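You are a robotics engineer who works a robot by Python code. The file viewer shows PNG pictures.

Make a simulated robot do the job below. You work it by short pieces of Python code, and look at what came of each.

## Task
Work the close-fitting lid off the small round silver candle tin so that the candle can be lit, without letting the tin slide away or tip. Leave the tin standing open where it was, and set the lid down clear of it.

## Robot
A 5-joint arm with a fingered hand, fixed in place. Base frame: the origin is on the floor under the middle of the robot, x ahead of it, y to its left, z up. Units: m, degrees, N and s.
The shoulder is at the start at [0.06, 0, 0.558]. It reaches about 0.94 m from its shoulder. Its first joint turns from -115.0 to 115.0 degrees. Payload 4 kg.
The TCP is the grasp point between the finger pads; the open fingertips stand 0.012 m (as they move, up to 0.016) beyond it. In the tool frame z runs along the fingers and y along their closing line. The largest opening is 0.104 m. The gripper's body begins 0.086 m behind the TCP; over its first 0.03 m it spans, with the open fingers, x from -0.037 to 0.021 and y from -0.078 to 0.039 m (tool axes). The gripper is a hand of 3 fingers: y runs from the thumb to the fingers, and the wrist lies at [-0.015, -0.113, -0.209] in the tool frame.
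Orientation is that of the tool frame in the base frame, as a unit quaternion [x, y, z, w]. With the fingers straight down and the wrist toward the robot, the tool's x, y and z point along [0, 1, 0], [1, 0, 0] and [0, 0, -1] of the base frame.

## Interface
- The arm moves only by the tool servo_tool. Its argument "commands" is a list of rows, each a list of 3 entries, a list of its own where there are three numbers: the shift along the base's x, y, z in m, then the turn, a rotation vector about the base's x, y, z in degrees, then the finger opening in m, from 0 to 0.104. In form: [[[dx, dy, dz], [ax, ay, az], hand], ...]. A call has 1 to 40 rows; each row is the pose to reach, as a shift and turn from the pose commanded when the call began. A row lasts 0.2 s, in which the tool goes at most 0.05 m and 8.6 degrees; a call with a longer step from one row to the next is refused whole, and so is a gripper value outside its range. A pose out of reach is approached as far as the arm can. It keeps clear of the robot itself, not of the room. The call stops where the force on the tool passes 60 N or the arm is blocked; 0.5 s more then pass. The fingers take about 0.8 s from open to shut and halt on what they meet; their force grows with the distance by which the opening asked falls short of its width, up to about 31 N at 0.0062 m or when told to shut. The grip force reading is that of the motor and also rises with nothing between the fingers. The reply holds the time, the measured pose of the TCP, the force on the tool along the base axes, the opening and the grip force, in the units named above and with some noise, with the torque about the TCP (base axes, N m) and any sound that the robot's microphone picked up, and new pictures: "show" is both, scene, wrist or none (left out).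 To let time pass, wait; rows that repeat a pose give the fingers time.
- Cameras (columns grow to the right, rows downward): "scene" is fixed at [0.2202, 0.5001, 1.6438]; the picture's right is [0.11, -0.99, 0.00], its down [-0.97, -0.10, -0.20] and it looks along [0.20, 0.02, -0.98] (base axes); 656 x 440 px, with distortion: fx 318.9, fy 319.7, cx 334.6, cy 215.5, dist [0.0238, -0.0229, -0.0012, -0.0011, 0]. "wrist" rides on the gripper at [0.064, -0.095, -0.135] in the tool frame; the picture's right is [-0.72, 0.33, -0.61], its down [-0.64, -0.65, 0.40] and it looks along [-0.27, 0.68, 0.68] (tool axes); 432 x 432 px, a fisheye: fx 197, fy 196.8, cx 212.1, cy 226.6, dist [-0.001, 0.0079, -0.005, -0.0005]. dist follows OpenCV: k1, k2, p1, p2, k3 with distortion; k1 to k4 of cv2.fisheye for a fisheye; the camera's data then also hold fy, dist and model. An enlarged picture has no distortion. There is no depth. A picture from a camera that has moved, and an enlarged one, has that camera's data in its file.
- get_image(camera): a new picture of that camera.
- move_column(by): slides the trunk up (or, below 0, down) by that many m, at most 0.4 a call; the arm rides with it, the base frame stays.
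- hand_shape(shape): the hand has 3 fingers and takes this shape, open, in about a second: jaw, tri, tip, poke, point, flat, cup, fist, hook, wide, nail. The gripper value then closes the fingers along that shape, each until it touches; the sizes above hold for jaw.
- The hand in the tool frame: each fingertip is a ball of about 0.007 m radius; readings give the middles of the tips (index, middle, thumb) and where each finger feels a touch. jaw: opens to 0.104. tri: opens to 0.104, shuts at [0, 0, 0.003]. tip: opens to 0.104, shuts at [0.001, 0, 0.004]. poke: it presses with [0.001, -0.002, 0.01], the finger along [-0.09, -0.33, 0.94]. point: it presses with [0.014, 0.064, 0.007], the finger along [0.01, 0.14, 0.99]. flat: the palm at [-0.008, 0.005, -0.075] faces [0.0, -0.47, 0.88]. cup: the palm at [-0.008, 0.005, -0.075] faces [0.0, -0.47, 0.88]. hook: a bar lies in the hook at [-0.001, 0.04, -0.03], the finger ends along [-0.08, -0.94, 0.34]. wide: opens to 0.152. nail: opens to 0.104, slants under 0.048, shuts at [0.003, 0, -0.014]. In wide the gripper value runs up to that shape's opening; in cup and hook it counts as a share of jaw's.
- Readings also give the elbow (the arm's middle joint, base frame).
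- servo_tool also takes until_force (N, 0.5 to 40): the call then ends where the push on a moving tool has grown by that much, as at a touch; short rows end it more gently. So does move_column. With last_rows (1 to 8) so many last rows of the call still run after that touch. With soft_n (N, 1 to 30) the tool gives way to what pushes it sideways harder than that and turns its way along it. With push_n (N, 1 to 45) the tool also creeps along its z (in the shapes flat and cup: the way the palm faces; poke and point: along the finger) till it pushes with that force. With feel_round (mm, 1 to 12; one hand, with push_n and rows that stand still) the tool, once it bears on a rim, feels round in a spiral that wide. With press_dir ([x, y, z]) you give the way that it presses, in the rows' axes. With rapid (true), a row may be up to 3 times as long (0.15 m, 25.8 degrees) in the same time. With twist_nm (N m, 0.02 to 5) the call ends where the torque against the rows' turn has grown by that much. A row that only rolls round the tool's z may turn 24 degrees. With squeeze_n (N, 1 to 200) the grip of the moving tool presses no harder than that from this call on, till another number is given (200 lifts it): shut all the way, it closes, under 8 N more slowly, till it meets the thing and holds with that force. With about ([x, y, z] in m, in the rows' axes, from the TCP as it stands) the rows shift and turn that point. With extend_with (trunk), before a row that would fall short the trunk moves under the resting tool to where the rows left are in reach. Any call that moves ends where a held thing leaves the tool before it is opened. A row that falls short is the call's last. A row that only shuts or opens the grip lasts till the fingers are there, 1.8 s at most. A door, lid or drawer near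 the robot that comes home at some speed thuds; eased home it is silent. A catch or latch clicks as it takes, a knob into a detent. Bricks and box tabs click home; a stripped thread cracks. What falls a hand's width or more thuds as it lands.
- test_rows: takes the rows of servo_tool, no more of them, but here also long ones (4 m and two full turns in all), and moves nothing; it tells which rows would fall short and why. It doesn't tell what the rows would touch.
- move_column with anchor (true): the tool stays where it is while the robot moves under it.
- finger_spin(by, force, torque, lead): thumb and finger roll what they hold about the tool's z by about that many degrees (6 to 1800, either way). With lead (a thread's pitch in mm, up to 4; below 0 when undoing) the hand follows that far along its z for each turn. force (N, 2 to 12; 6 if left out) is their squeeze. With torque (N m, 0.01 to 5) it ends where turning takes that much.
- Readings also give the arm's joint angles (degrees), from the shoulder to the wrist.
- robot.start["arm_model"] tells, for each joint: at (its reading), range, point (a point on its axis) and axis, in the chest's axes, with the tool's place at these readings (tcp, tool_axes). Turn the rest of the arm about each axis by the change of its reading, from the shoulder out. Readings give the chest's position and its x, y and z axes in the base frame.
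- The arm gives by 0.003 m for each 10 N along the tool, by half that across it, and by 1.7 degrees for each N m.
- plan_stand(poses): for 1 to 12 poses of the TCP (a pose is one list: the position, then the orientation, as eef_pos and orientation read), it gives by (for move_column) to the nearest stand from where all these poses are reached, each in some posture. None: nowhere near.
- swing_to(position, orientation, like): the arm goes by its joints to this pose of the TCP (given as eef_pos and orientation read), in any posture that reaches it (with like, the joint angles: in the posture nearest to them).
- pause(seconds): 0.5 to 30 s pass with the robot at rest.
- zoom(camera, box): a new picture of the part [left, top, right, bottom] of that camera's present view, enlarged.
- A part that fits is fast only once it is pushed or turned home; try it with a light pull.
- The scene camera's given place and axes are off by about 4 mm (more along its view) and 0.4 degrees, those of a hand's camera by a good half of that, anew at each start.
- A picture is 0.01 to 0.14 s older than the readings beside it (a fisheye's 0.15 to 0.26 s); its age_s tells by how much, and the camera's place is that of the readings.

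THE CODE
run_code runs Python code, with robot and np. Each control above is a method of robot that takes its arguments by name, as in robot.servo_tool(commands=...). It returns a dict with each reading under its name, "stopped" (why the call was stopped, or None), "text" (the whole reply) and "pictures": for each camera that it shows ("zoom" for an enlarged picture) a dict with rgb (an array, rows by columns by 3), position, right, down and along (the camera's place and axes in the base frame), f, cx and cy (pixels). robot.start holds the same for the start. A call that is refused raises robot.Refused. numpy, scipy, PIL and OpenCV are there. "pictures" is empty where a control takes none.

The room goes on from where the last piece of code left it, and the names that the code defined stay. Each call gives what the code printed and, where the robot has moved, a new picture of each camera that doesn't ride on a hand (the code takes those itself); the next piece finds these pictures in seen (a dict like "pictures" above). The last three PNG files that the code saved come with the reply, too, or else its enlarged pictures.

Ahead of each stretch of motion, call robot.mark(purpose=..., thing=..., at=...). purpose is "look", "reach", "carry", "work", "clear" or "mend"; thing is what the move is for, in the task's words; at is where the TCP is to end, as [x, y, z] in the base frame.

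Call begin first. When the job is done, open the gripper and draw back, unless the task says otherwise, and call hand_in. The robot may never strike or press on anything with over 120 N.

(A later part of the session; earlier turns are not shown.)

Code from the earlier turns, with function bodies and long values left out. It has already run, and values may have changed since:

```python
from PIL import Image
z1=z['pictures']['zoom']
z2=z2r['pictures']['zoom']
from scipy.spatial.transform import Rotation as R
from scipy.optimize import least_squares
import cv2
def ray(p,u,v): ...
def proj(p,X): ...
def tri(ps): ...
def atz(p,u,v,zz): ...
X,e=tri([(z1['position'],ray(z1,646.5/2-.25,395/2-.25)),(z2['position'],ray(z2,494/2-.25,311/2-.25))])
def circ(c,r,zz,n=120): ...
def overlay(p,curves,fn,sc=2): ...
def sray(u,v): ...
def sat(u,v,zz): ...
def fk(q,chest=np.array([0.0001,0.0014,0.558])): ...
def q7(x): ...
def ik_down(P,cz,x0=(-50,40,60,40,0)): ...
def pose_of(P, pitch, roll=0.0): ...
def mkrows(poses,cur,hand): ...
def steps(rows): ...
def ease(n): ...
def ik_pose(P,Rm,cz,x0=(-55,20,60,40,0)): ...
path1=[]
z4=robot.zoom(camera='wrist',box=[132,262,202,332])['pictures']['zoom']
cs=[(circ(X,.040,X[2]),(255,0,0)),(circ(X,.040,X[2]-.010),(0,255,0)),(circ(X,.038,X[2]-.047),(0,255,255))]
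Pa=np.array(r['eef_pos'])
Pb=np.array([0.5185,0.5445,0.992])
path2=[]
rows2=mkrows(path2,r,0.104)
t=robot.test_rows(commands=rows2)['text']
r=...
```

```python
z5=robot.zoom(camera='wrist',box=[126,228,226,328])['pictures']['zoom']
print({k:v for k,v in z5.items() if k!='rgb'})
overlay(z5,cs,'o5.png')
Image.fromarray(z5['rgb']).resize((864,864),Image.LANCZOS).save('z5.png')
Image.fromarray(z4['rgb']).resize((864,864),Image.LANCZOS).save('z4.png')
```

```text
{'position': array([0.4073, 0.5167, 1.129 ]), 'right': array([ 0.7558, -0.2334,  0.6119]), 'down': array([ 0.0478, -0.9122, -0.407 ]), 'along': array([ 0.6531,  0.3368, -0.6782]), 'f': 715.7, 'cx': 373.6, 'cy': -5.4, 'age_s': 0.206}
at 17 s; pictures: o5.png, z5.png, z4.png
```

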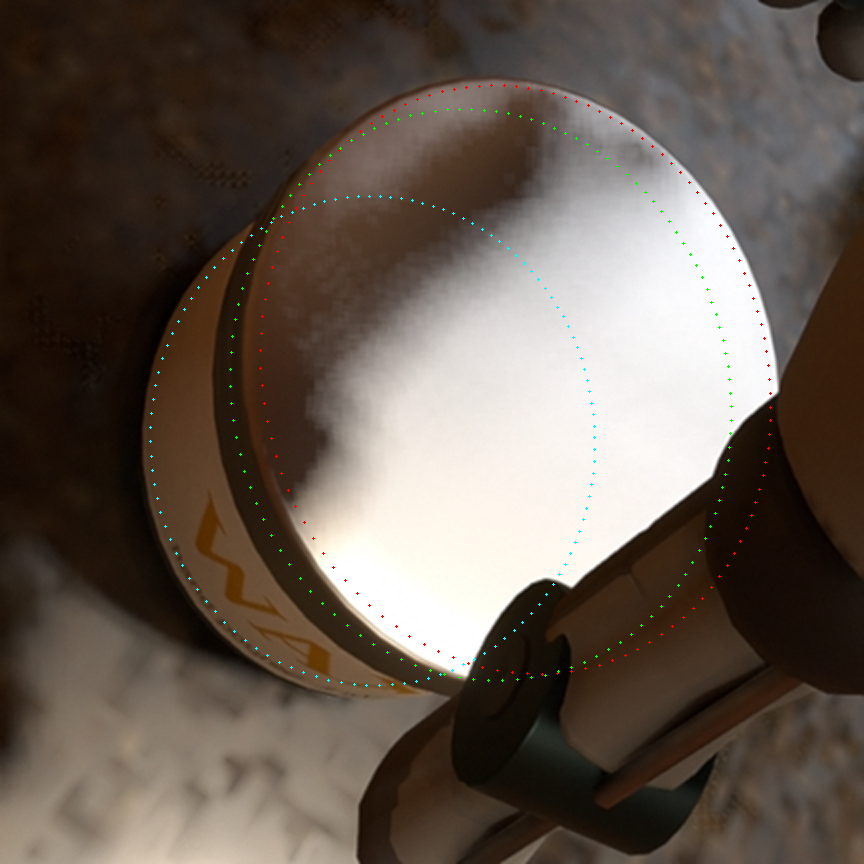

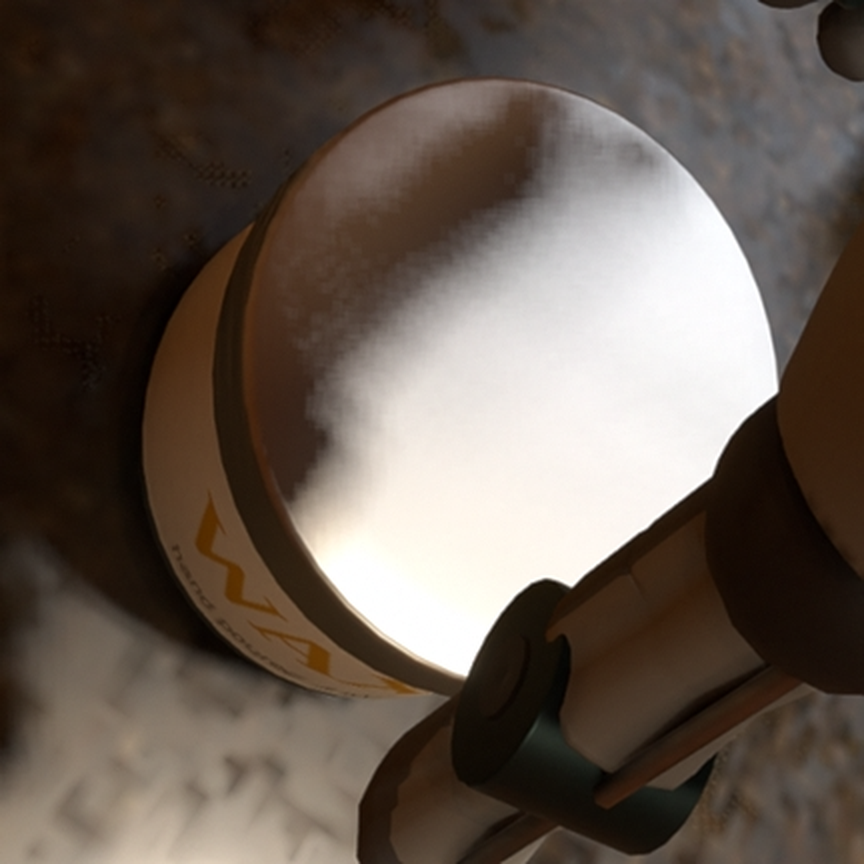

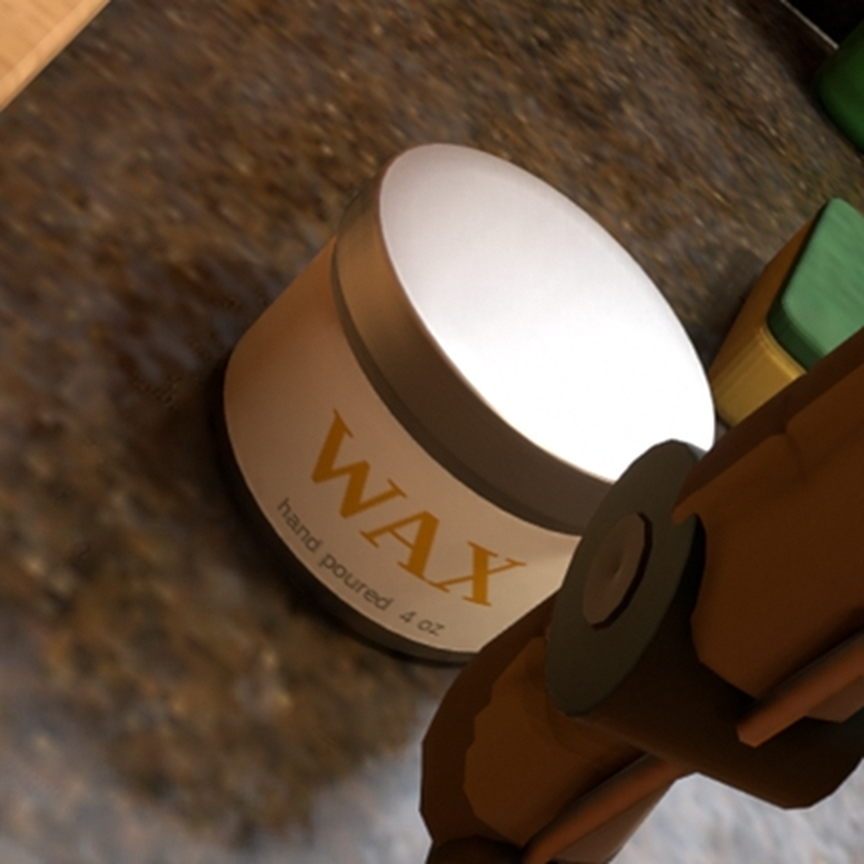

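```python
top={'z1':[(425,395),(869,395),(645,187),(645,603),(470,266),(805,250),(500,553),(800,545)],
 'z2':[(410,209),(385,245),(605,385),(570,414),(520,252),(440,343),(500,393),(580,322)],
 'z4':[(440,144),(380,200),(400,290),(460,382),(530,446),(600,479),(714,410),(680,315),(600,222),(520,168)],
 'z5':[(490,78),(400,97),(320,150),(580,96),(660,145),(730,230),(770,340),(243,350),(255,450),(300,545),(380,632),(455,677)]}
skirt={'z4':[(335,250),(350,320),(400,400),(470,468),(540,514)],'z5':[(214,380),(222,460),(262,555),(340,640),(420,688),(226,290)]}
bot={'z4':[(222,460),(290,580),(380,647),(440,664)],'z2':[(305,410),(350,495),(420,555),(470,567)]}
V=dict(z1=z1,z2=z2,z4=z4,z5=z5)
def adj(p,dp,dr):
    B=np.array([p['right'],p['down'],p['along']]).T
    q=dict(p);q['position']=p['position']+B@dp;B2=B@R.from_rotvec(dr).as_matrix()
    q['right'],q['down'],q['along']=B2.T;return q
def cres(p,pts,c,rr,zz):
    cu=(proj(p,circ(c,rr,zz,2000))+.5)*2-.5
    return [np.min(np.linalg.norm(cu-np.array(t),axis=1)) for t in pts]
def cres(p,pts,c,rr,zz):
    out=[]
    for u,v in pts:
        Q=atz(p,(u+.5)/2-.5,(v+.5)/2-.5,zz);d=ray(p,u/2,v/2)
        n=(Q[:2]-c[:2]);L=np.linalg.norm(n);n/=L
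        k=1/np.sqrt(1+(n@d[:2]/d[2])**2)
        out.append((L-rr)*k/0.0004)
    return out
def F(x):
    c=x[:3];res=[]
    W={k:(adj(p,x[7:10],x[10:13]) if k!='z1' else adj(p,x[13:16],x[16:19])) for k,p in V.items()}
    for k,pts in top.items(): res+=cres(W[k],pts,c,x[3],c[2])
    for k,pts in skirt.items(): res+=cres(W[k],pts,c,x[3]+.0004,c[2]-x[4])
    for k,pts in bot.items(): res+=cres(W[k],pts,c,x[6],c[2]-x[5])
    res+=list(x[7:10]/.0015)+list(x[10:13]/np.radians(.2))+list(x[13:16]/[.003,.003,.006])+list(x[16:19]/np.radians(.3))+[(x[6]-(x[3]-.0015))/.0007]
    return np.array(res)
o=least_squares(F,np.r_[X,.04,.01,.047,.038,np.zeros(12)],x_scale=.001)
print(o.x.round(4),o.cost);print(np.sqrt(np.diag(np.linalg.inv(o.jac.T@o.jac)))[:7].round(4));print(F(o.x).round(1))
C=o.x[:3].copy();fit=o.x.copy()
def wadj(p): return adj(p,fit[7:10],fit[10:13])
def sadj(p): return adj(p,fit[13:16],fit[16:19])
cs=[(circ(C,fit[3],C[2]),(255,0,0)),(circ(C,fit[3]+.0004,C[2]-fit[4]),(0,255,0)),(circ(C,fit[6],C[2]-fit[5]),(0,255,255))]
overlay(wadj(z5),cs,'o5.png');overlay(wadj(z4),cs,'o4.png')
```

```text
[ 5.148e-01  5.436e-01  9.583e-01  4.040e-02  1.010e-02  4.680e-02
  3.810e-02 -1.000e-03  5.000e-04  1.800e-03  4.000e-04 -4.800e-03
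 -3.800e-03  1.000e-04  2.000e-03 -7.100e-03 -2.400e-03  7.000e-04
 -1.000e-04] 28.684164717389415
[0.0012 0.0013 0.001  0.0002 0.0003 0.0005 0.0006]
[-0.7  0.1 -0.4 -0.4  0.4 -0.6 -0.1 -0.2 -0.4  0.1 -1.3 -1.5  2.9  2.
  2.3 -0.3 -0.8 -2.  -0.3  1.1  1.5 -0.4  0.1  2.   1.2 -0.3 -0.  -0.1
  1.1 -0.1  0.1  0.3  0.1  1.1  1.  -0.2 -0.6  0.5  0.3  1.   0.3 -0.6
 -0.3 -0.3  0.1 -0.4 -1.   0.4 -0.2 -0.7  0.6  0.5 -0.1 -1.2 -0.   1.4
 -0.7 -0.7  0.3  1.2  0.1 -1.4 -1.1  0.   0.7 -1.2 -0.5  0.1 -0.  -1. ]
at 17 s; pictures: o5.png, o4.png
```

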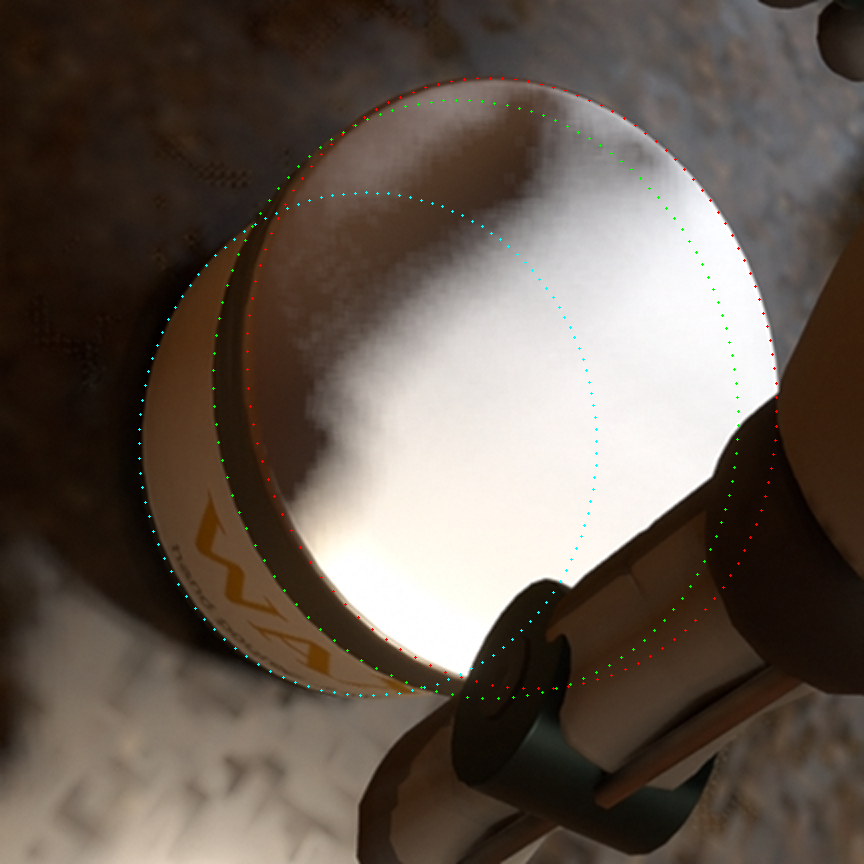

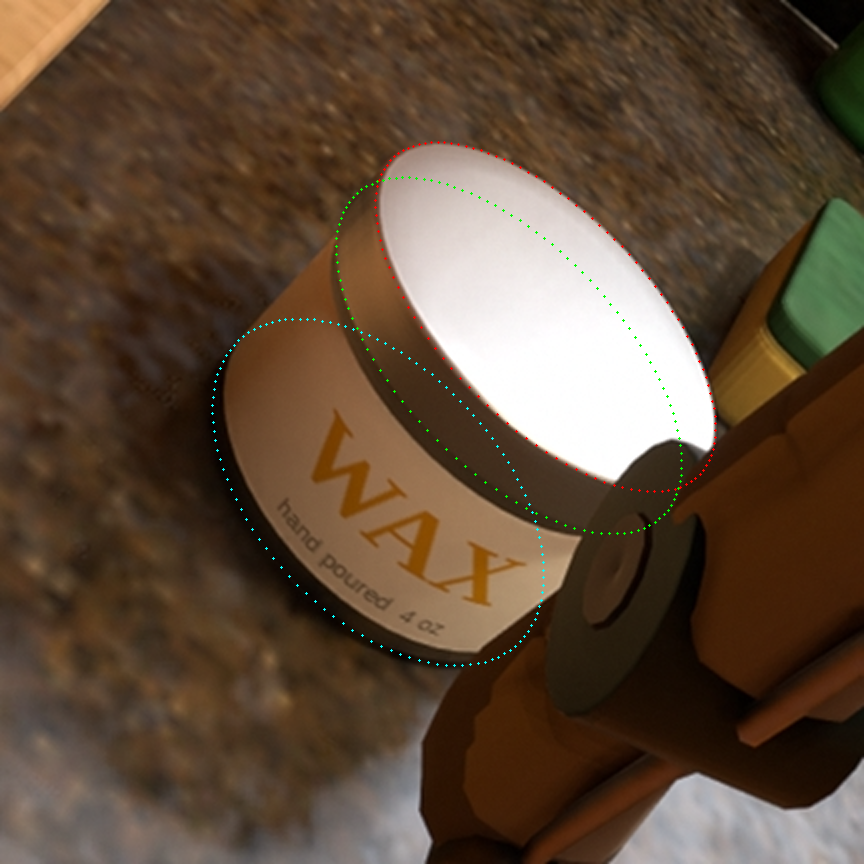

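```python
Rg=pose_of(np.array([C[0],C[1],.96]),90)
G=np.array([C[0],C[1],0.9595])+Rg[:,0]*0.001
Pa=np.array(r['eef_pos'])
us=ease(5)
path=[(Pa+(G-Pa)*np.array([min(1,1.6*u),min(1,1.6*u),u]),Rg) for u in us]
rows=mkrows(path,r,[0.104,0.104,0.100,0.096,0.092])
robot.mark(purpose='reach',thing='lid of the candle tin',at=list(map(float,G)))
r=robot.servo_tool(commands=rows);print(r['text'])
def tips(r): return np.array(r['eef_pos'])+R.from_quat(r['orientation']).apply(np.array(r['fingertips']))
print(tips(r).round(4), np.linalg.norm(tips(r)[:,:2]-C[:2],axis=1))
def wz(box=[120,185,260,325],fn='o6.png',extra=[]):
    zz=robot.zoom(camera='wrist',box=box)['pictures']['zoom']
    overlay(wadj(zz),cs+extra,fn);return zz
z6=wz(extra=[(tips(r),(255,0,255))])
```

```text
t: 18.1
eef_pos: [0.5127, 0.5448, 0.959]
orientation: [0.353, 0.935, 0.002, -0.001]
force: [-0.2, 0.8, 0.0]
moment: [0.01, -0.02, -0.01]
finger_gap: 0.0922
gripper_force: 0.0
shape: jaw
fingertips: [[0.0067, 0.0527, 0.0038], [-0.0114, 0.0542, 0.0037], [0.0006, -0.0539, 0.0036]]
joint angles: [-49.0, 38.2, 0.0, 63.0, 0.0, 41.7, 0.4]
elbow: [0.2169, 0.1798, 1.2007]
joints allow a turn about the tool's z of: [0.0, 0.0]
trunk travel left (down, up): [-0.471, 0.519]
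chest position: [0.0011, -0.0001, 0.9552]
chest axes: [[1.0, 0.0, -0.0001], [0.0, 1.0, -0.0003], [0.0001, 0.0003, 1.0]]
[[0.5425 0.5888 0.9554]
 [0.5571 0.578  0.9554]
 [0.4766 0.5048 0.9552]] [0.05300919 0.05446303 0.05446576]
at 18 s; pictures: scene, o6.png
```

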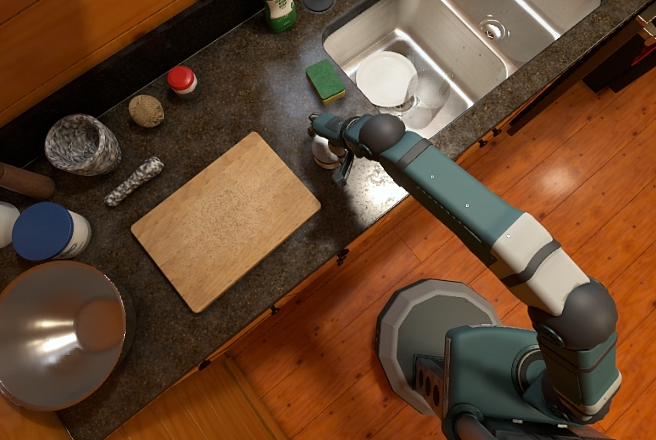

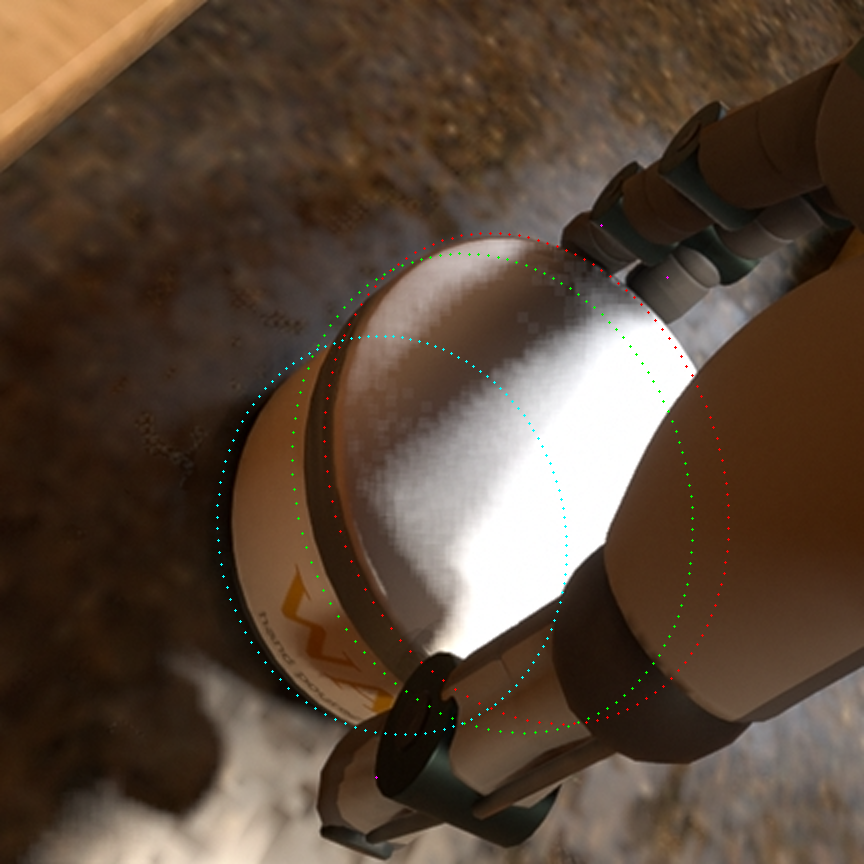

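```python
Image.fromarray(z6['rgb']).resize((864,864),Image.LANCZOS).save('z6.png')
t6=[(500,238),(430,257),(370,305),(560,247),(620,281),(690,365),(335,420),(345,510),(385,600),(420,645)]
s6=[(304,450),(315,540),(350,615),(395,680),(320,355)]
def F6(c):
    p=wadj(z6);return np.array(cres(p,t6,c,fit[3],c[2])+cres(p,s6,c,fit[3]+.0004,c[2]-fit[4])+[(c[2]-C[2])/.001])
o6=least_squares(F6,C,x_scale=.001);print(o6.x.round(4),F6(o6.x).round(1))
Rr=R.from_quat(r['orientation']);print('lid top centre in tool frame',Rr.inv().apply(o6.x-r['eef_pos']).round(4))
print(z6['position'],Rr.inv().apply(z6['position']-r['eef_pos']))
```

```text
[0.5167 0.5432 0.958 ] [-0.8 -1.5  0.8  0.3  0.4 -0.3  0.4 -0.  -0.8 -1.1 -0.3 -0.1 -0.7  1.5
  1.6 -0.3]
lid top centre in tool frame [-0.0041  0.0014  0.001 ]
[0.4045 0.5154 1.0947] [ 0.06221926 -0.0931594  -0.13577989]
at 18 s; pictures: z6.png
```

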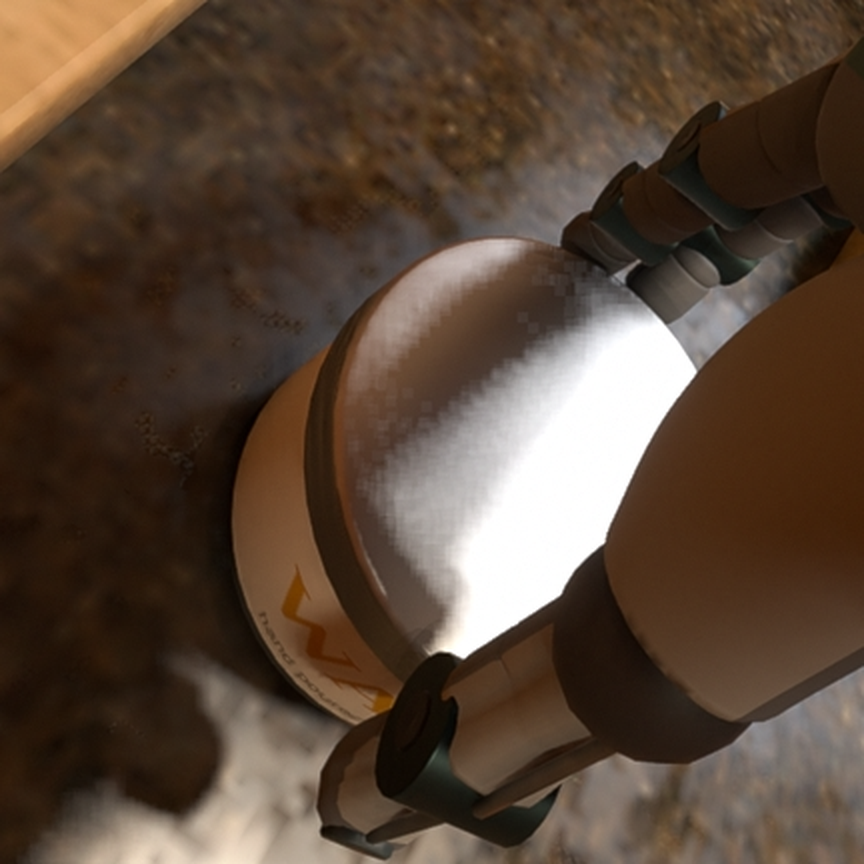

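```python
d=[0.0008,-0.0007,-0.002]
r=robot.servo_tool(commands=[[d,[0,0,0],0.087],[d,[0,0,0],0.0],[d,[0,0,0],0.0],[d,[0,0,0],0.0]],squeeze_n=12);print(r['text'])
print(tips(r).round(4))
z7=wz(extra=[(tips(r),(255,0,255))])
```

```text
t: 19.6
eef_pos: [0.5144, 0.5431, 0.9567]
orientation: [0.352, 0.936, -0.001, -0.001]
force: [-1.0, -0.2, 0.7]
mean force: [-0.65, 0.01, 0.39]
moment: [-0.02, -0.01, -0.01]
finger_gap: 0.0775
gripper_force: 11.7
shape: jaw
fingertips: [[0.006, 0.048, 0.0039], [-0.0109, 0.0466, 0.0038], [-0.0003, -0.0441, 0.0034]]
touch: [[0.0058, 0.0426, 0.0048], [-0.011, 0.0417, 0.0043], [0.0001, -0.039, 0.0025]]
joint angles: [-48.9, 38.4, 0.0, 62.7, 0.0, 42.1, 0.1]
elbow: [0.2199, 0.1819, 1.1968]
joints allow a turn about the tool's z of: [0.0, 0.0]
trunk travel left (down, up): [-0.471, 0.519]
chest position: [0.001, -0.0001, 0.9552]
chest axes: [[1.0, 0.0, 0.0], [0.0, 1.0, -0.0003], [0.0, 0.0003, 1.0]]
[[0.5415 0.5832 0.9527]
 [0.5533 0.571  0.9528]
 [0.4856 0.5097 0.9534]]
at 20 s; pictures: scene, o6.png
```

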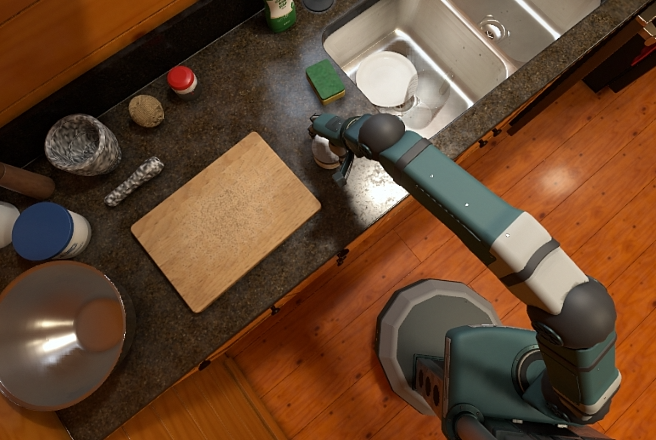

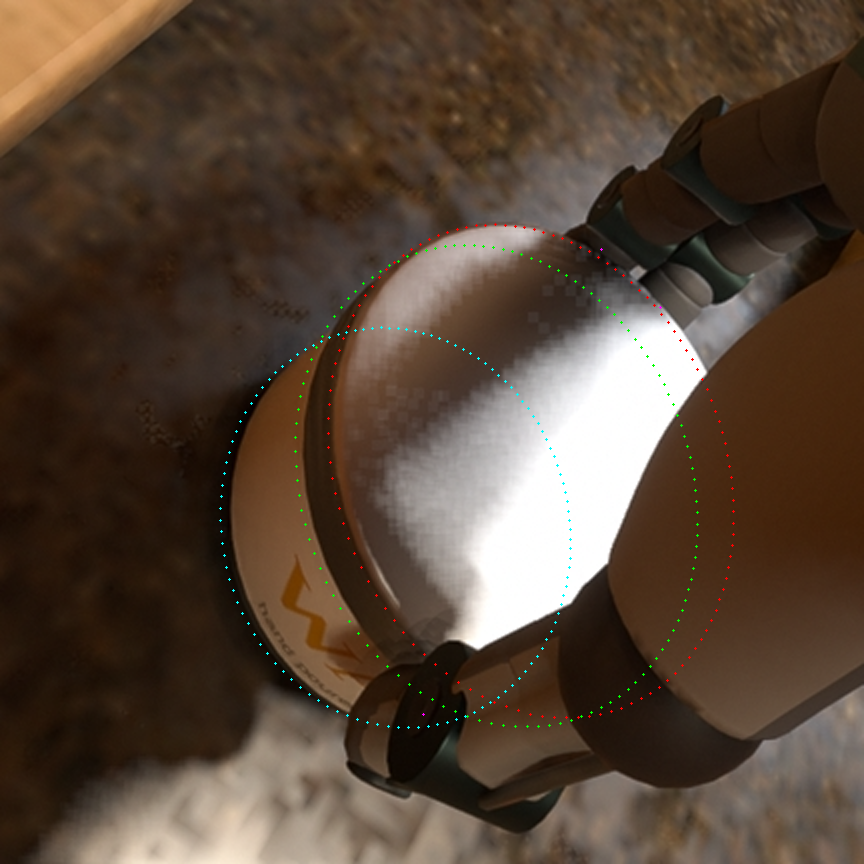

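```python
robot.mark(purpose='work',thing='lid of the candle tin',at=[0.515,0.544,0.963])
rows=[[[0,0,h],[0,0,0],0.0] for h in (.001,.002,.003,.004,.005,.006,.006,.006,.006)]
r=robot.servo_tool(commands=rows);print(r['text'])
z8=wz(extra=[(tips(r),(255,0,255))])
zs=robot.zoom(camera='scene',box=[295,115,365,185])['pictures']['zoom']
Image.fromarray(zs['rgb']).save('zs.png')
```

```text
t: 21.5
eef_pos: [0.5144, 0.5437, 0.9628]
orientation: [0.352, 0.936, -0.001, -0.001]
force: [0.1, -0.2, -1.5]
mean force: [-0.19, 0.1, -1.27]
moment: [-0.02, -0.02, -0.02]
finger_gap: 0.0775
gripper_force: 12.2
shape: jaw
fingertips: [[0.006, 0.048, 0.0039], [-0.0109, 0.0466, 0.0038], [-0.0003, -0.0441, 0.0034]]
touch: [[0.0057, 0.0426, 0.0035], [-0.0106, 0.0422, 0.0032], [0.0003, -0.0387, 0.0026]]
joint angles: [-48.9, 38.4, 0.0, 61.8, 0.0, 43.0, 0.1]
elbow: [0.2204, 0.1829, 1.2012]
joints allow a turn about the tool's z of: [0.0, 0.0]
trunk travel left (down, up): [-0.471, 0.519]
chest position: [0.0011, -0.0, 0.9552]
chest axes: [[1.0, 0.0, -0.0001], [0.0, 1.0, -0.0003], [0.0001, 0.0003, 1.0]]
at 22 s; pictures: scene, o6.png, zs.png
```

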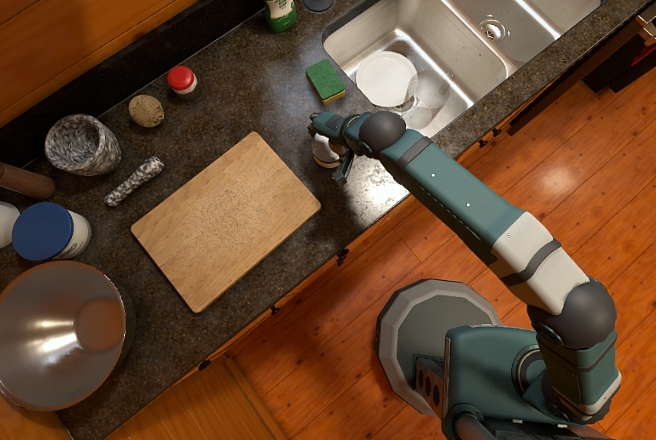

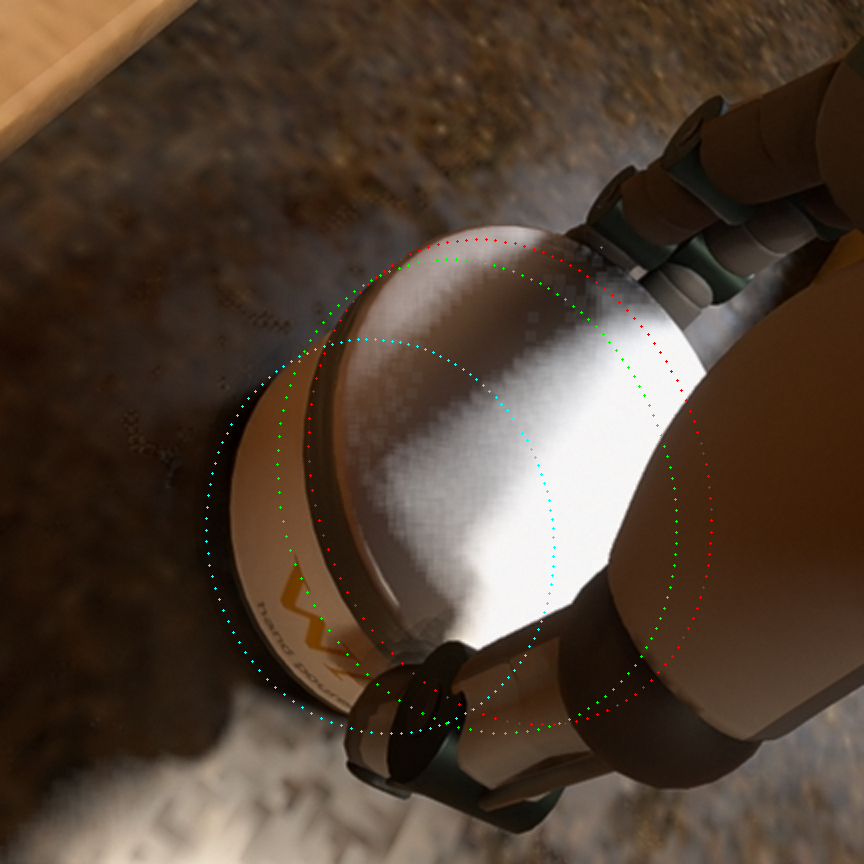

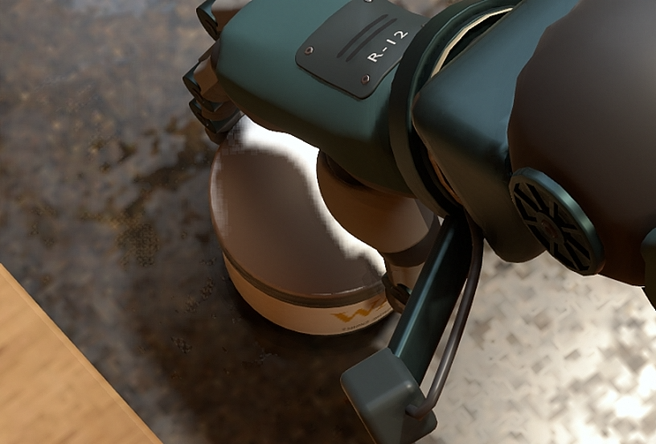

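```python
r=robot.pause(seconds=2.0);print(r['text'])
z9=robot.zoom(camera='wrist',box=[120,185,260,325])['pictures']['zoom']
def gray(p): return cv2.cvtColor(p['rgb'],cv2.COLOR_RGB2GRAY).astype(np.float32)
def shift(a,b,box,m=14):
    l,t,rr,bb=box;A=gray(a)[t:bb,l:rr];B=gray(b)[t-m:bb+m,l-m:rr+m]
    A=cv2.resize(A,None,fx=4,fy=4,interpolation=cv2.INTER_CUBIC);B=cv2.resize(B,None,fx=4,fy=4,interpolation=cv2.INTER_CUBIC)
    M=cv2.matchTemplate(B,A,cv2.TM_CCOEFF_NORMED);_,v,_,p=cv2.minMaxLoc(M);return (p[0]/4-m,p[1]/4-m,round(v,2))
print('label',shift(z7,z8,(132,280,158,330)),shift(z7,z9,(132,280,158,330)))
print('lid',shift(z7,z8,(150,150,190,240)),shift(z7,z9,(150,150,190,240)))
Image.fromarray(np.hstack([cv2.resize(p['rgb'][200:400,100:260],None,fx=3,fy=3,interpolation=cv2.INTER_CUBIC) for p in (z7,z8,z9)])).save('cmp.png')
zt=robot.zoom(camera='wrist',box=[145,260,205,320])['pictures']['zoom']
Image.fromarray(np.clip((zt['rgb']/255.)**0.6*255,0,255).astype(np.uint8)).resize((864,864),Image.LANCZOS).save('zt.png')
```

```text
t: 23.5
eef_pos: [0.5144, 0.5436, 0.9626]
orientation: [0.352, 0.936, -0.001, -0.001]
force: [0.0, 0.0, -2.1]
mean force: [0.05, -0.07, -1.68]
moment: [0.0, 0.0, 0.01]
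finger_gap: 0.0775
gripper_force: 12.6
shape: jaw
fingertips: [[0.006, 0.048, 0.0039], [-0.0109, 0.0466, 0.0038], [-0.0003, -0.0441, 0.0034]]
touch: [[0.0064, 0.0437, 0.0036], [-0.0116, 0.0417, 0.0046], [0.0005, -0.0393, 0.003]]
joint angles: [-48.9, 38.4, 0.0, 61.9, 0.0, 43.0, 0.1]
elbow: [0.2204, 0.1829, 1.2012]
trunk travel left (down, up): [-0.471, 0.519]
chest position: [0.0011, -0.0, 0.9552]
chest axes: [[1.0, 0.0, -0.0001], [0.0, 1.0, -0.0003], [0.0001, 0.0003, 1.0]]
label (-0.5, 0.0, 0.99) (-0.5, 0.0, 0.99)
lid (0.0, 0.25, 0.99) (0.0, 0.25, 0.99)
at 24 s; pictures: scene, cmp.png, zt.png
```

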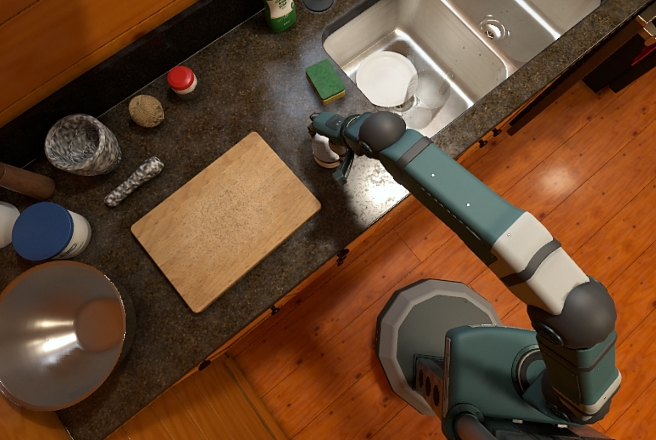

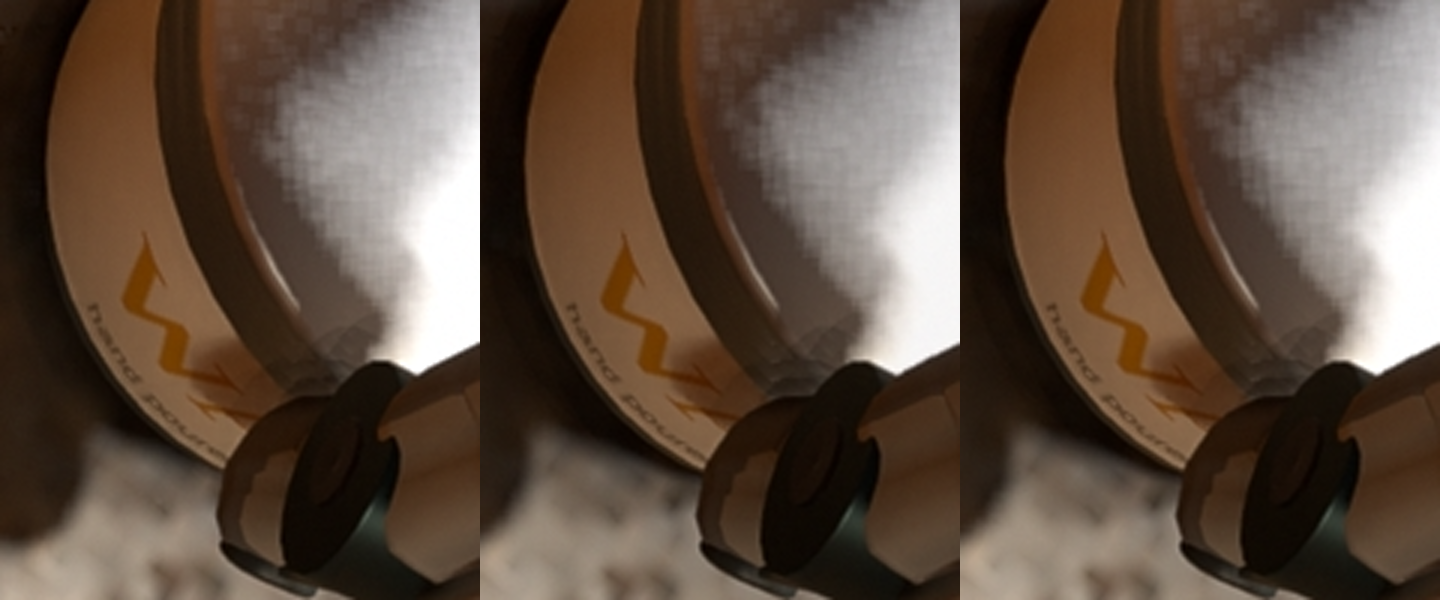

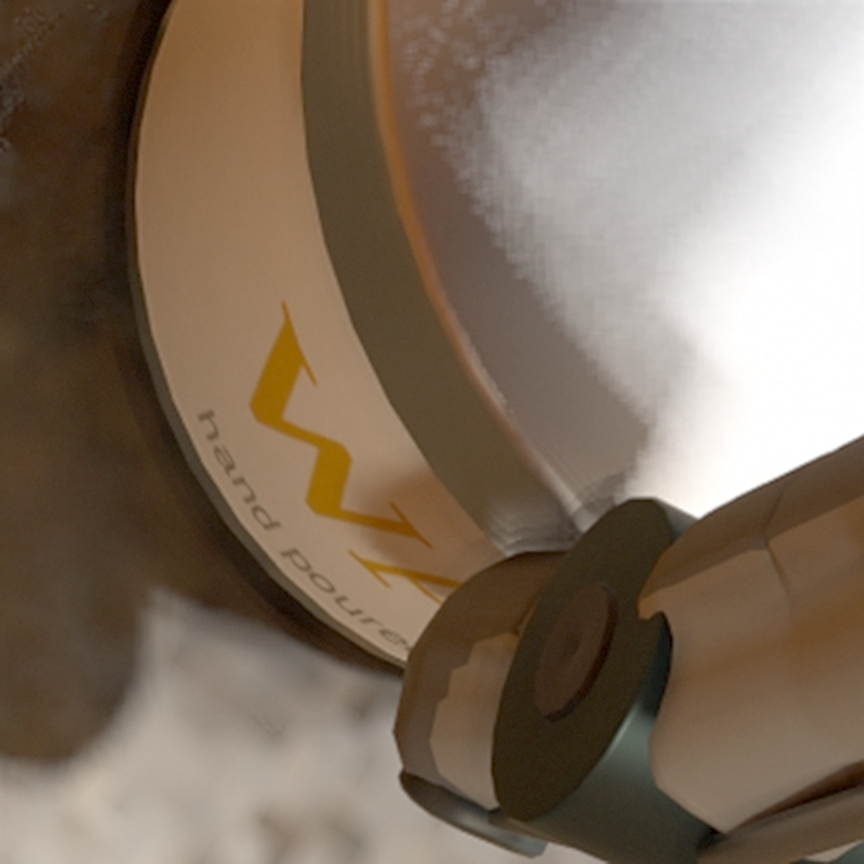

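```python
er=Rg[:,1].copy();ex=Rg[:,0].copy();ez=np.array([0,0,1.])
G0=np.array([0.5144,0.5436,0.9567]);R0=Rg.copy()
cmd=[G0+[0,0,.006],R0.copy()]
def go(poses,hand,**kw):
    global r,cmd
    cur={'eef_pos':cmd[0],'orientation':R.from_matrix(cmd[1]).as_quat()}
    rows=mkrows(poses,cur,hand)
    r=robot.servo_tool(commands=rows,**kw);print(r['text'])
    if r['stopped'] is None: cmd=[poses[-1][0].copy(),poses[-1][1].copy()]
    else: cmd=[np.array(r['eef_pos']),R.from_quat(r['orientation']).as_matrix()]
    f=np.array(r.get('mean force',r['force']));m=np.array(r['moment'])
    print('F r,x,z',(f@er).round(1),(f@ex).round(1),f[2],' M about x,r',(m@ex).round(2),(m@er).round(2))
    return r
def rock(a,dz,side=1,dr=0.):
    piv=G0+side*0.039*er-0.004*ez;Q=R.from_rotvec(ex*np.radians(a))
    return (piv+Q.apply(G0-piv)+dz*ez+dr*er,Q.as_matrix()@R0)
robot.mark(purpose='work',thing='lid of the candle tin',at=list(map(float,rock(5,-.004)[0])))
ps=[rock(0,.003),rock(0,0),rock(0,-.002),rock(1,-.004),rock(2,-.004),rock(3,-.004),rock(4,-.004),rock(5,-.004),rock(5,-.004),rock(5,-.004)]
go(ps,0.0,squeeze_n=28)
def look(fn='l.png'):
    a=robot.zoom(camera='wrist',box=[120,185,260,325])['pictures']['zoom']
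    b=robot.zoom(camera='scene',box=[305,130,350,175])['pictures']['zoom']
    g=lambda p:np.clip((p['rgb']/255.)**0.7*255,0,255).astype(np.uint8)
    A=cv2.resize(g(a),(800,800),interpolation=cv2.INTER_CUBIC);h,w_=b['rgb'].shape[:2]
    B=cv2.resize(g(b)[:,(w_-h)//2:(w_+h)//2],(800,800),interpolation=cv2.INTER_CUBIC)
    Image.fromarray(np.hstack([A,B])).save(fn);return a,b
za,zb=look()
print('label',shift(z7,za,(132,280,158,330)),'lid',shift(z7,za,(150,150,190,240)))
```

```text
t: 25.7
eef_pos: [0.5149, 0.5434, 0.9583]
orientation: [0.351, 0.935, -0.039, -0.014]
force: [1.5, 1.3, 3.3]
mean force: [1.69, 1.51, 2.67]
moment: [0.22, -0.23, 0.0]
finger_gap: 0.0735
gripper_force: 27.7
shape: jaw
fingertips: [[0.0045, 0.0469, 0.0033], [-0.0109, 0.0466, 0.0038], [0.0007, -0.0431, 0.0021]]
touch: [[0.0064, 0.044, 0.0037], [-0.0108, 0.0423, 0.003], [-0.0005, -0.0373, 0.0031]]
joint angles: [-48.8, 42.5, 0.0, 54.2, 0.0, 50.9, 0.0]
elbow: [0.2266, 0.1929, 1.1807]
joints allow a turn about the tool's z of: [0.0, 0.0]
trunk travel left (down, up): [-0.471, 0.519]
chest position: [0.001, -0.0002, 0.9553]
chest axes: [[1.0, 0.0, 0.0001], [0.0, 1.0, -0.0001], [-0.0001, 0.0001, 1.0]]
F r,x,z 2.2 -0.3 2.67  M about x,r -0.32 -0.03
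label (1.0, -3.0, 0.97) lid (0.25, -0.5, 0.97)
at 26 s; pictures: scene, l.png
```

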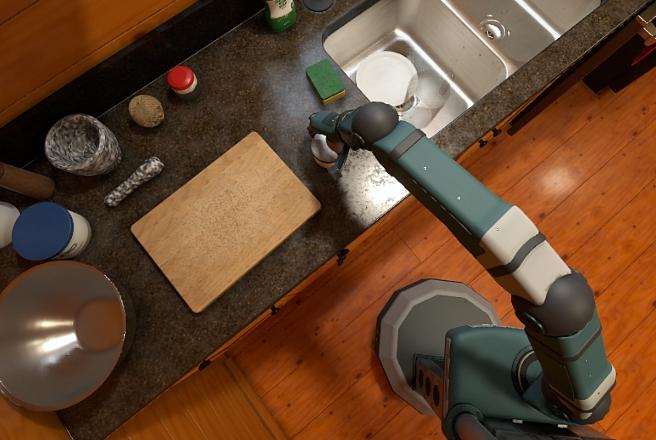

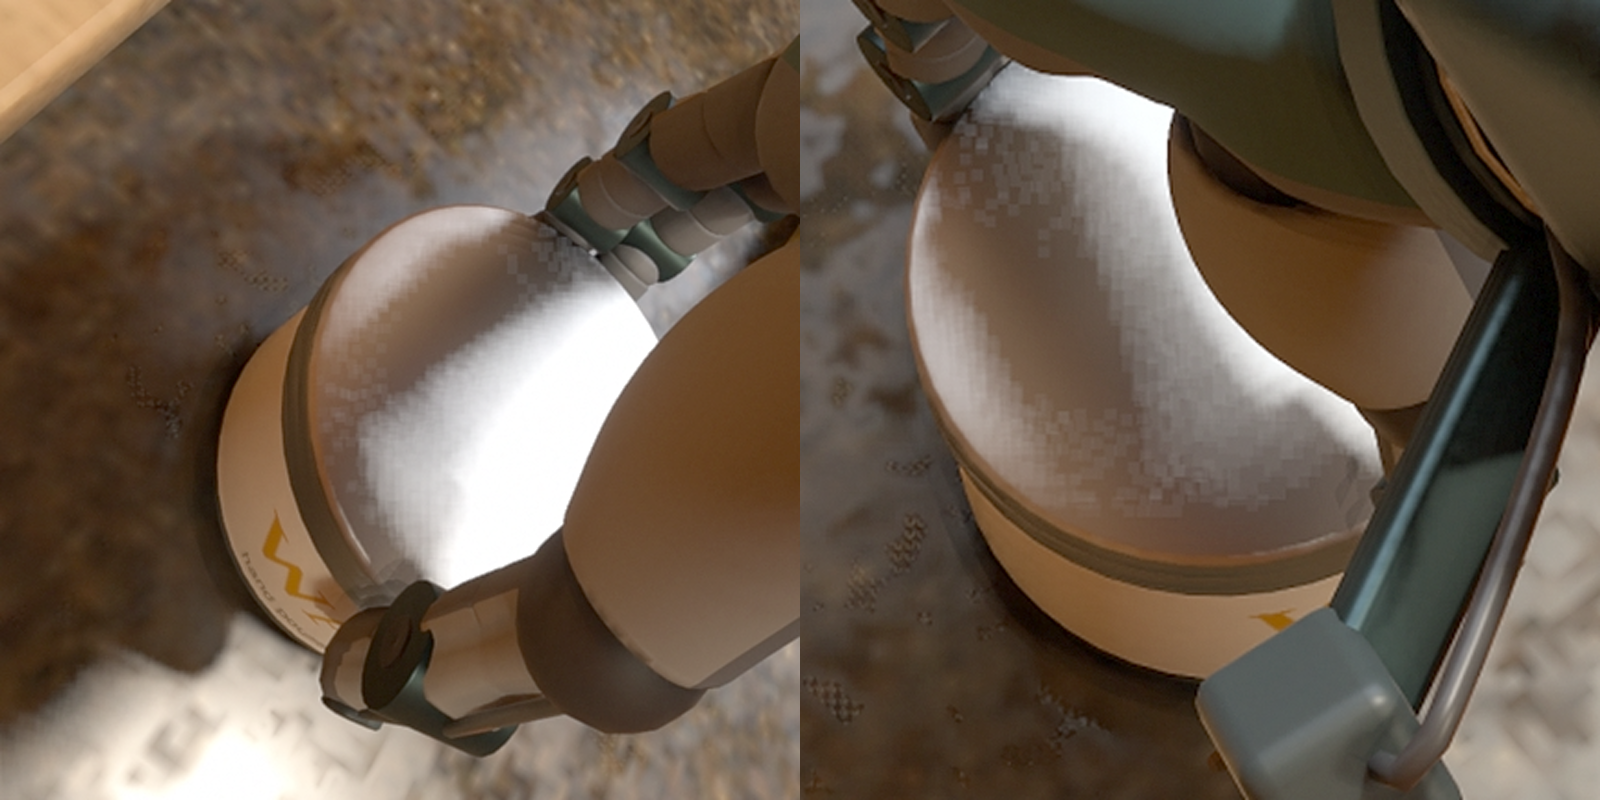

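```python
ps=[rock(5,-.0055,dr=-.001),rock(5,-.007,dr=-.002),rock(5,-.008,dr=-.003),rock(5,-.008,dr=-.004),rock(5,-.008,dr=-.004),rock(5,-.008,dr=-.004)]
go(ps,0.0)
za,zb=look()
print('label',shift(z7,za,(132,280,158,330)),'lid',shift(z7,za,(150,150,190,240)))
```

```text
t: 26.9
eef_pos: [0.5124, 0.5416, 0.9541]
orientation: [0.351, 0.935, -0.039, -0.015]
force: [0.5, -0.3, 2.4]
mean force: [0.89, 0.1, 3.07]
moment: [0.16, -0.06, -0.02]
finger_gap: 0.0707
gripper_force: 27.8
shape: jaw
fingertips: [[0.0052, 0.0469, 0.0044], [-0.011, 0.0433, 0.0037], [-0.0011, -0.0413, 0.003]]
touch: [[0.0058, 0.044, -0.0018], [-0.0106, 0.0415, 0.0], [-0.001, -0.0377, -0.0003]]
joint angles: [-48.9, 41.7, 0.0, 56.2, 0.0, 49.8, 0.1]
elbow: [0.225, 0.1928, 1.1834]
joints allow a turn about the tool's z of: [0.0, 0.0]
trunk travel left (down, up): [-0.471, 0.519]
chest position: [0.0009, -0.0003, 0.9552]
chest axes: [[1.0, 0.0, 0.0001], [0.0, 1.0, 0.0], [-0.0001, 0.0, 1.0]]
F r,x,z 0.7 -0.6 3.07  M about x,r -0.16 0.06
label (9.75, -5.75, 0.84) lid (5.75, -1.5, 0.96)
at 27 s; pictures: scene, l.png
```

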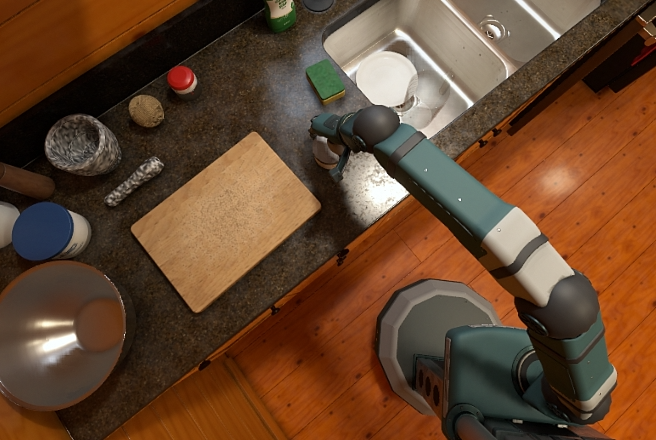

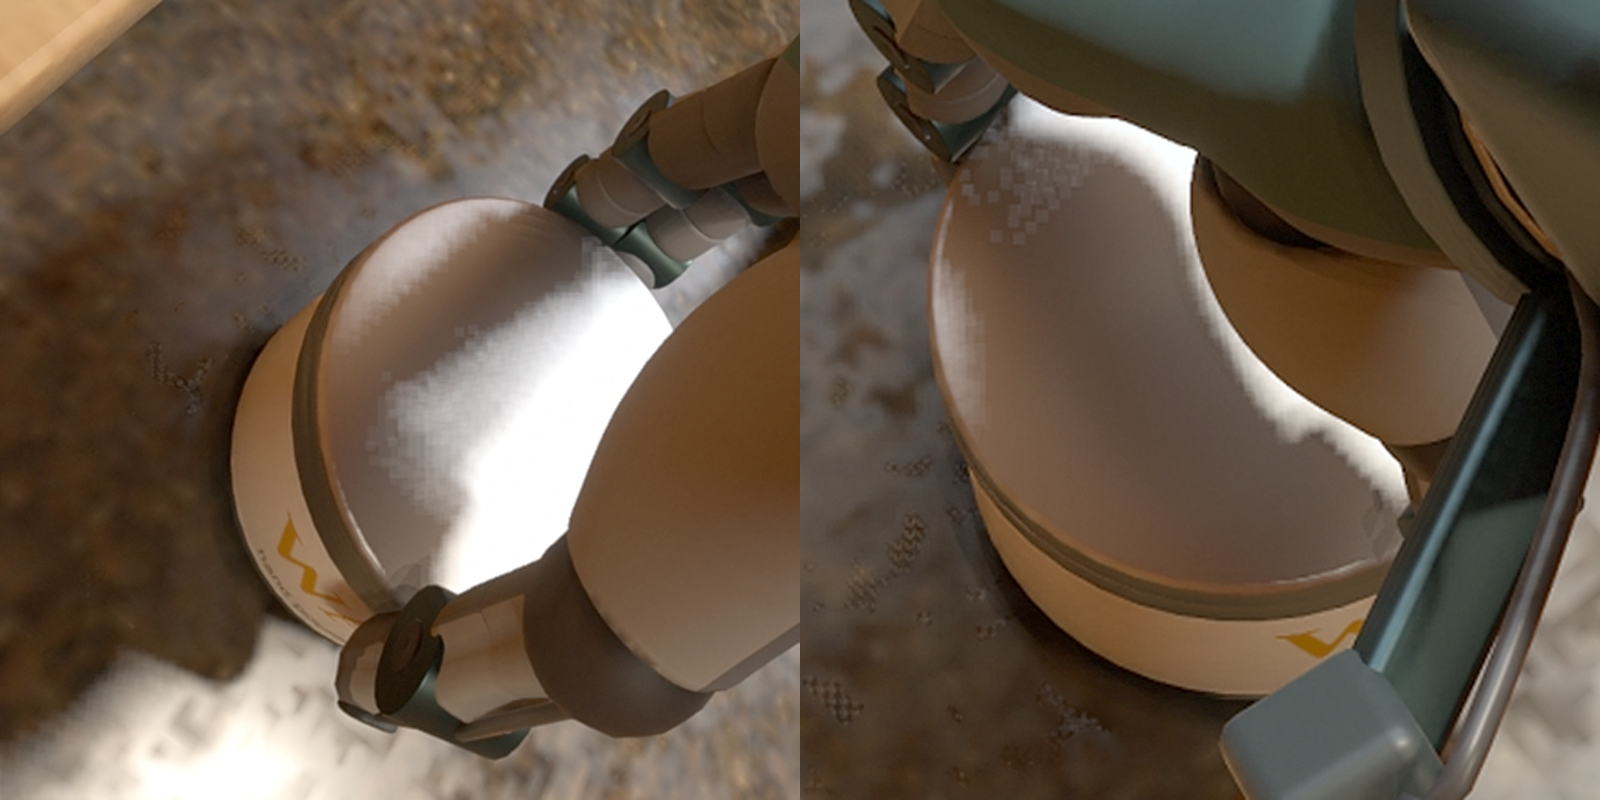

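```python
def circ3(c,rr,Rm,dz=0,n=120):
    t=np.linspace(0,2*np.pi,n);return c+(np.c_[rr*np.cos(t),rr*np.sin(t),np.full(n,dz)])@Rm.T
def model(c,Rm=np.eye(3),lift=0):
    return [(circ3(c,fit[3],Rm,lift),(255,0,0)),(circ3(c,fit[3]+.0004,Rm,lift-fit[4]),(0,255,0)),(circ3(c,fit[6],Rm,-fit[5]),(0,255,255))]
def bright(p,g=.7):
    q=dict(p);q['rgb']=np.clip((p['rgb']/255.)**g*255,0,255).astype(np.uint8);return q
overlay(bright(wadj(za)),model(C)+[(tips(r),(255,0,255))],'oa.png')
overlay(bright(sadj(zb)),model(C)+[(tips(r),(255,0,255))],'ob.png')
print(tips(r).round(4))
print((np.array(r['eef_pos'])+R.from_quat(r['orientation']).apply(np.array(r['touch']))).round(4))
```

```text
[[0.539  0.5799 0.9458]
 [0.5489 0.5666 0.9468]
 [0.486  0.5097 0.9546]]
[[0.537  0.5785 0.9522]
 [0.5476 0.5658 0.9506]
 [0.4884 0.5127 0.9575]]
at 27 s; pictures: oa.png, ob.png
```

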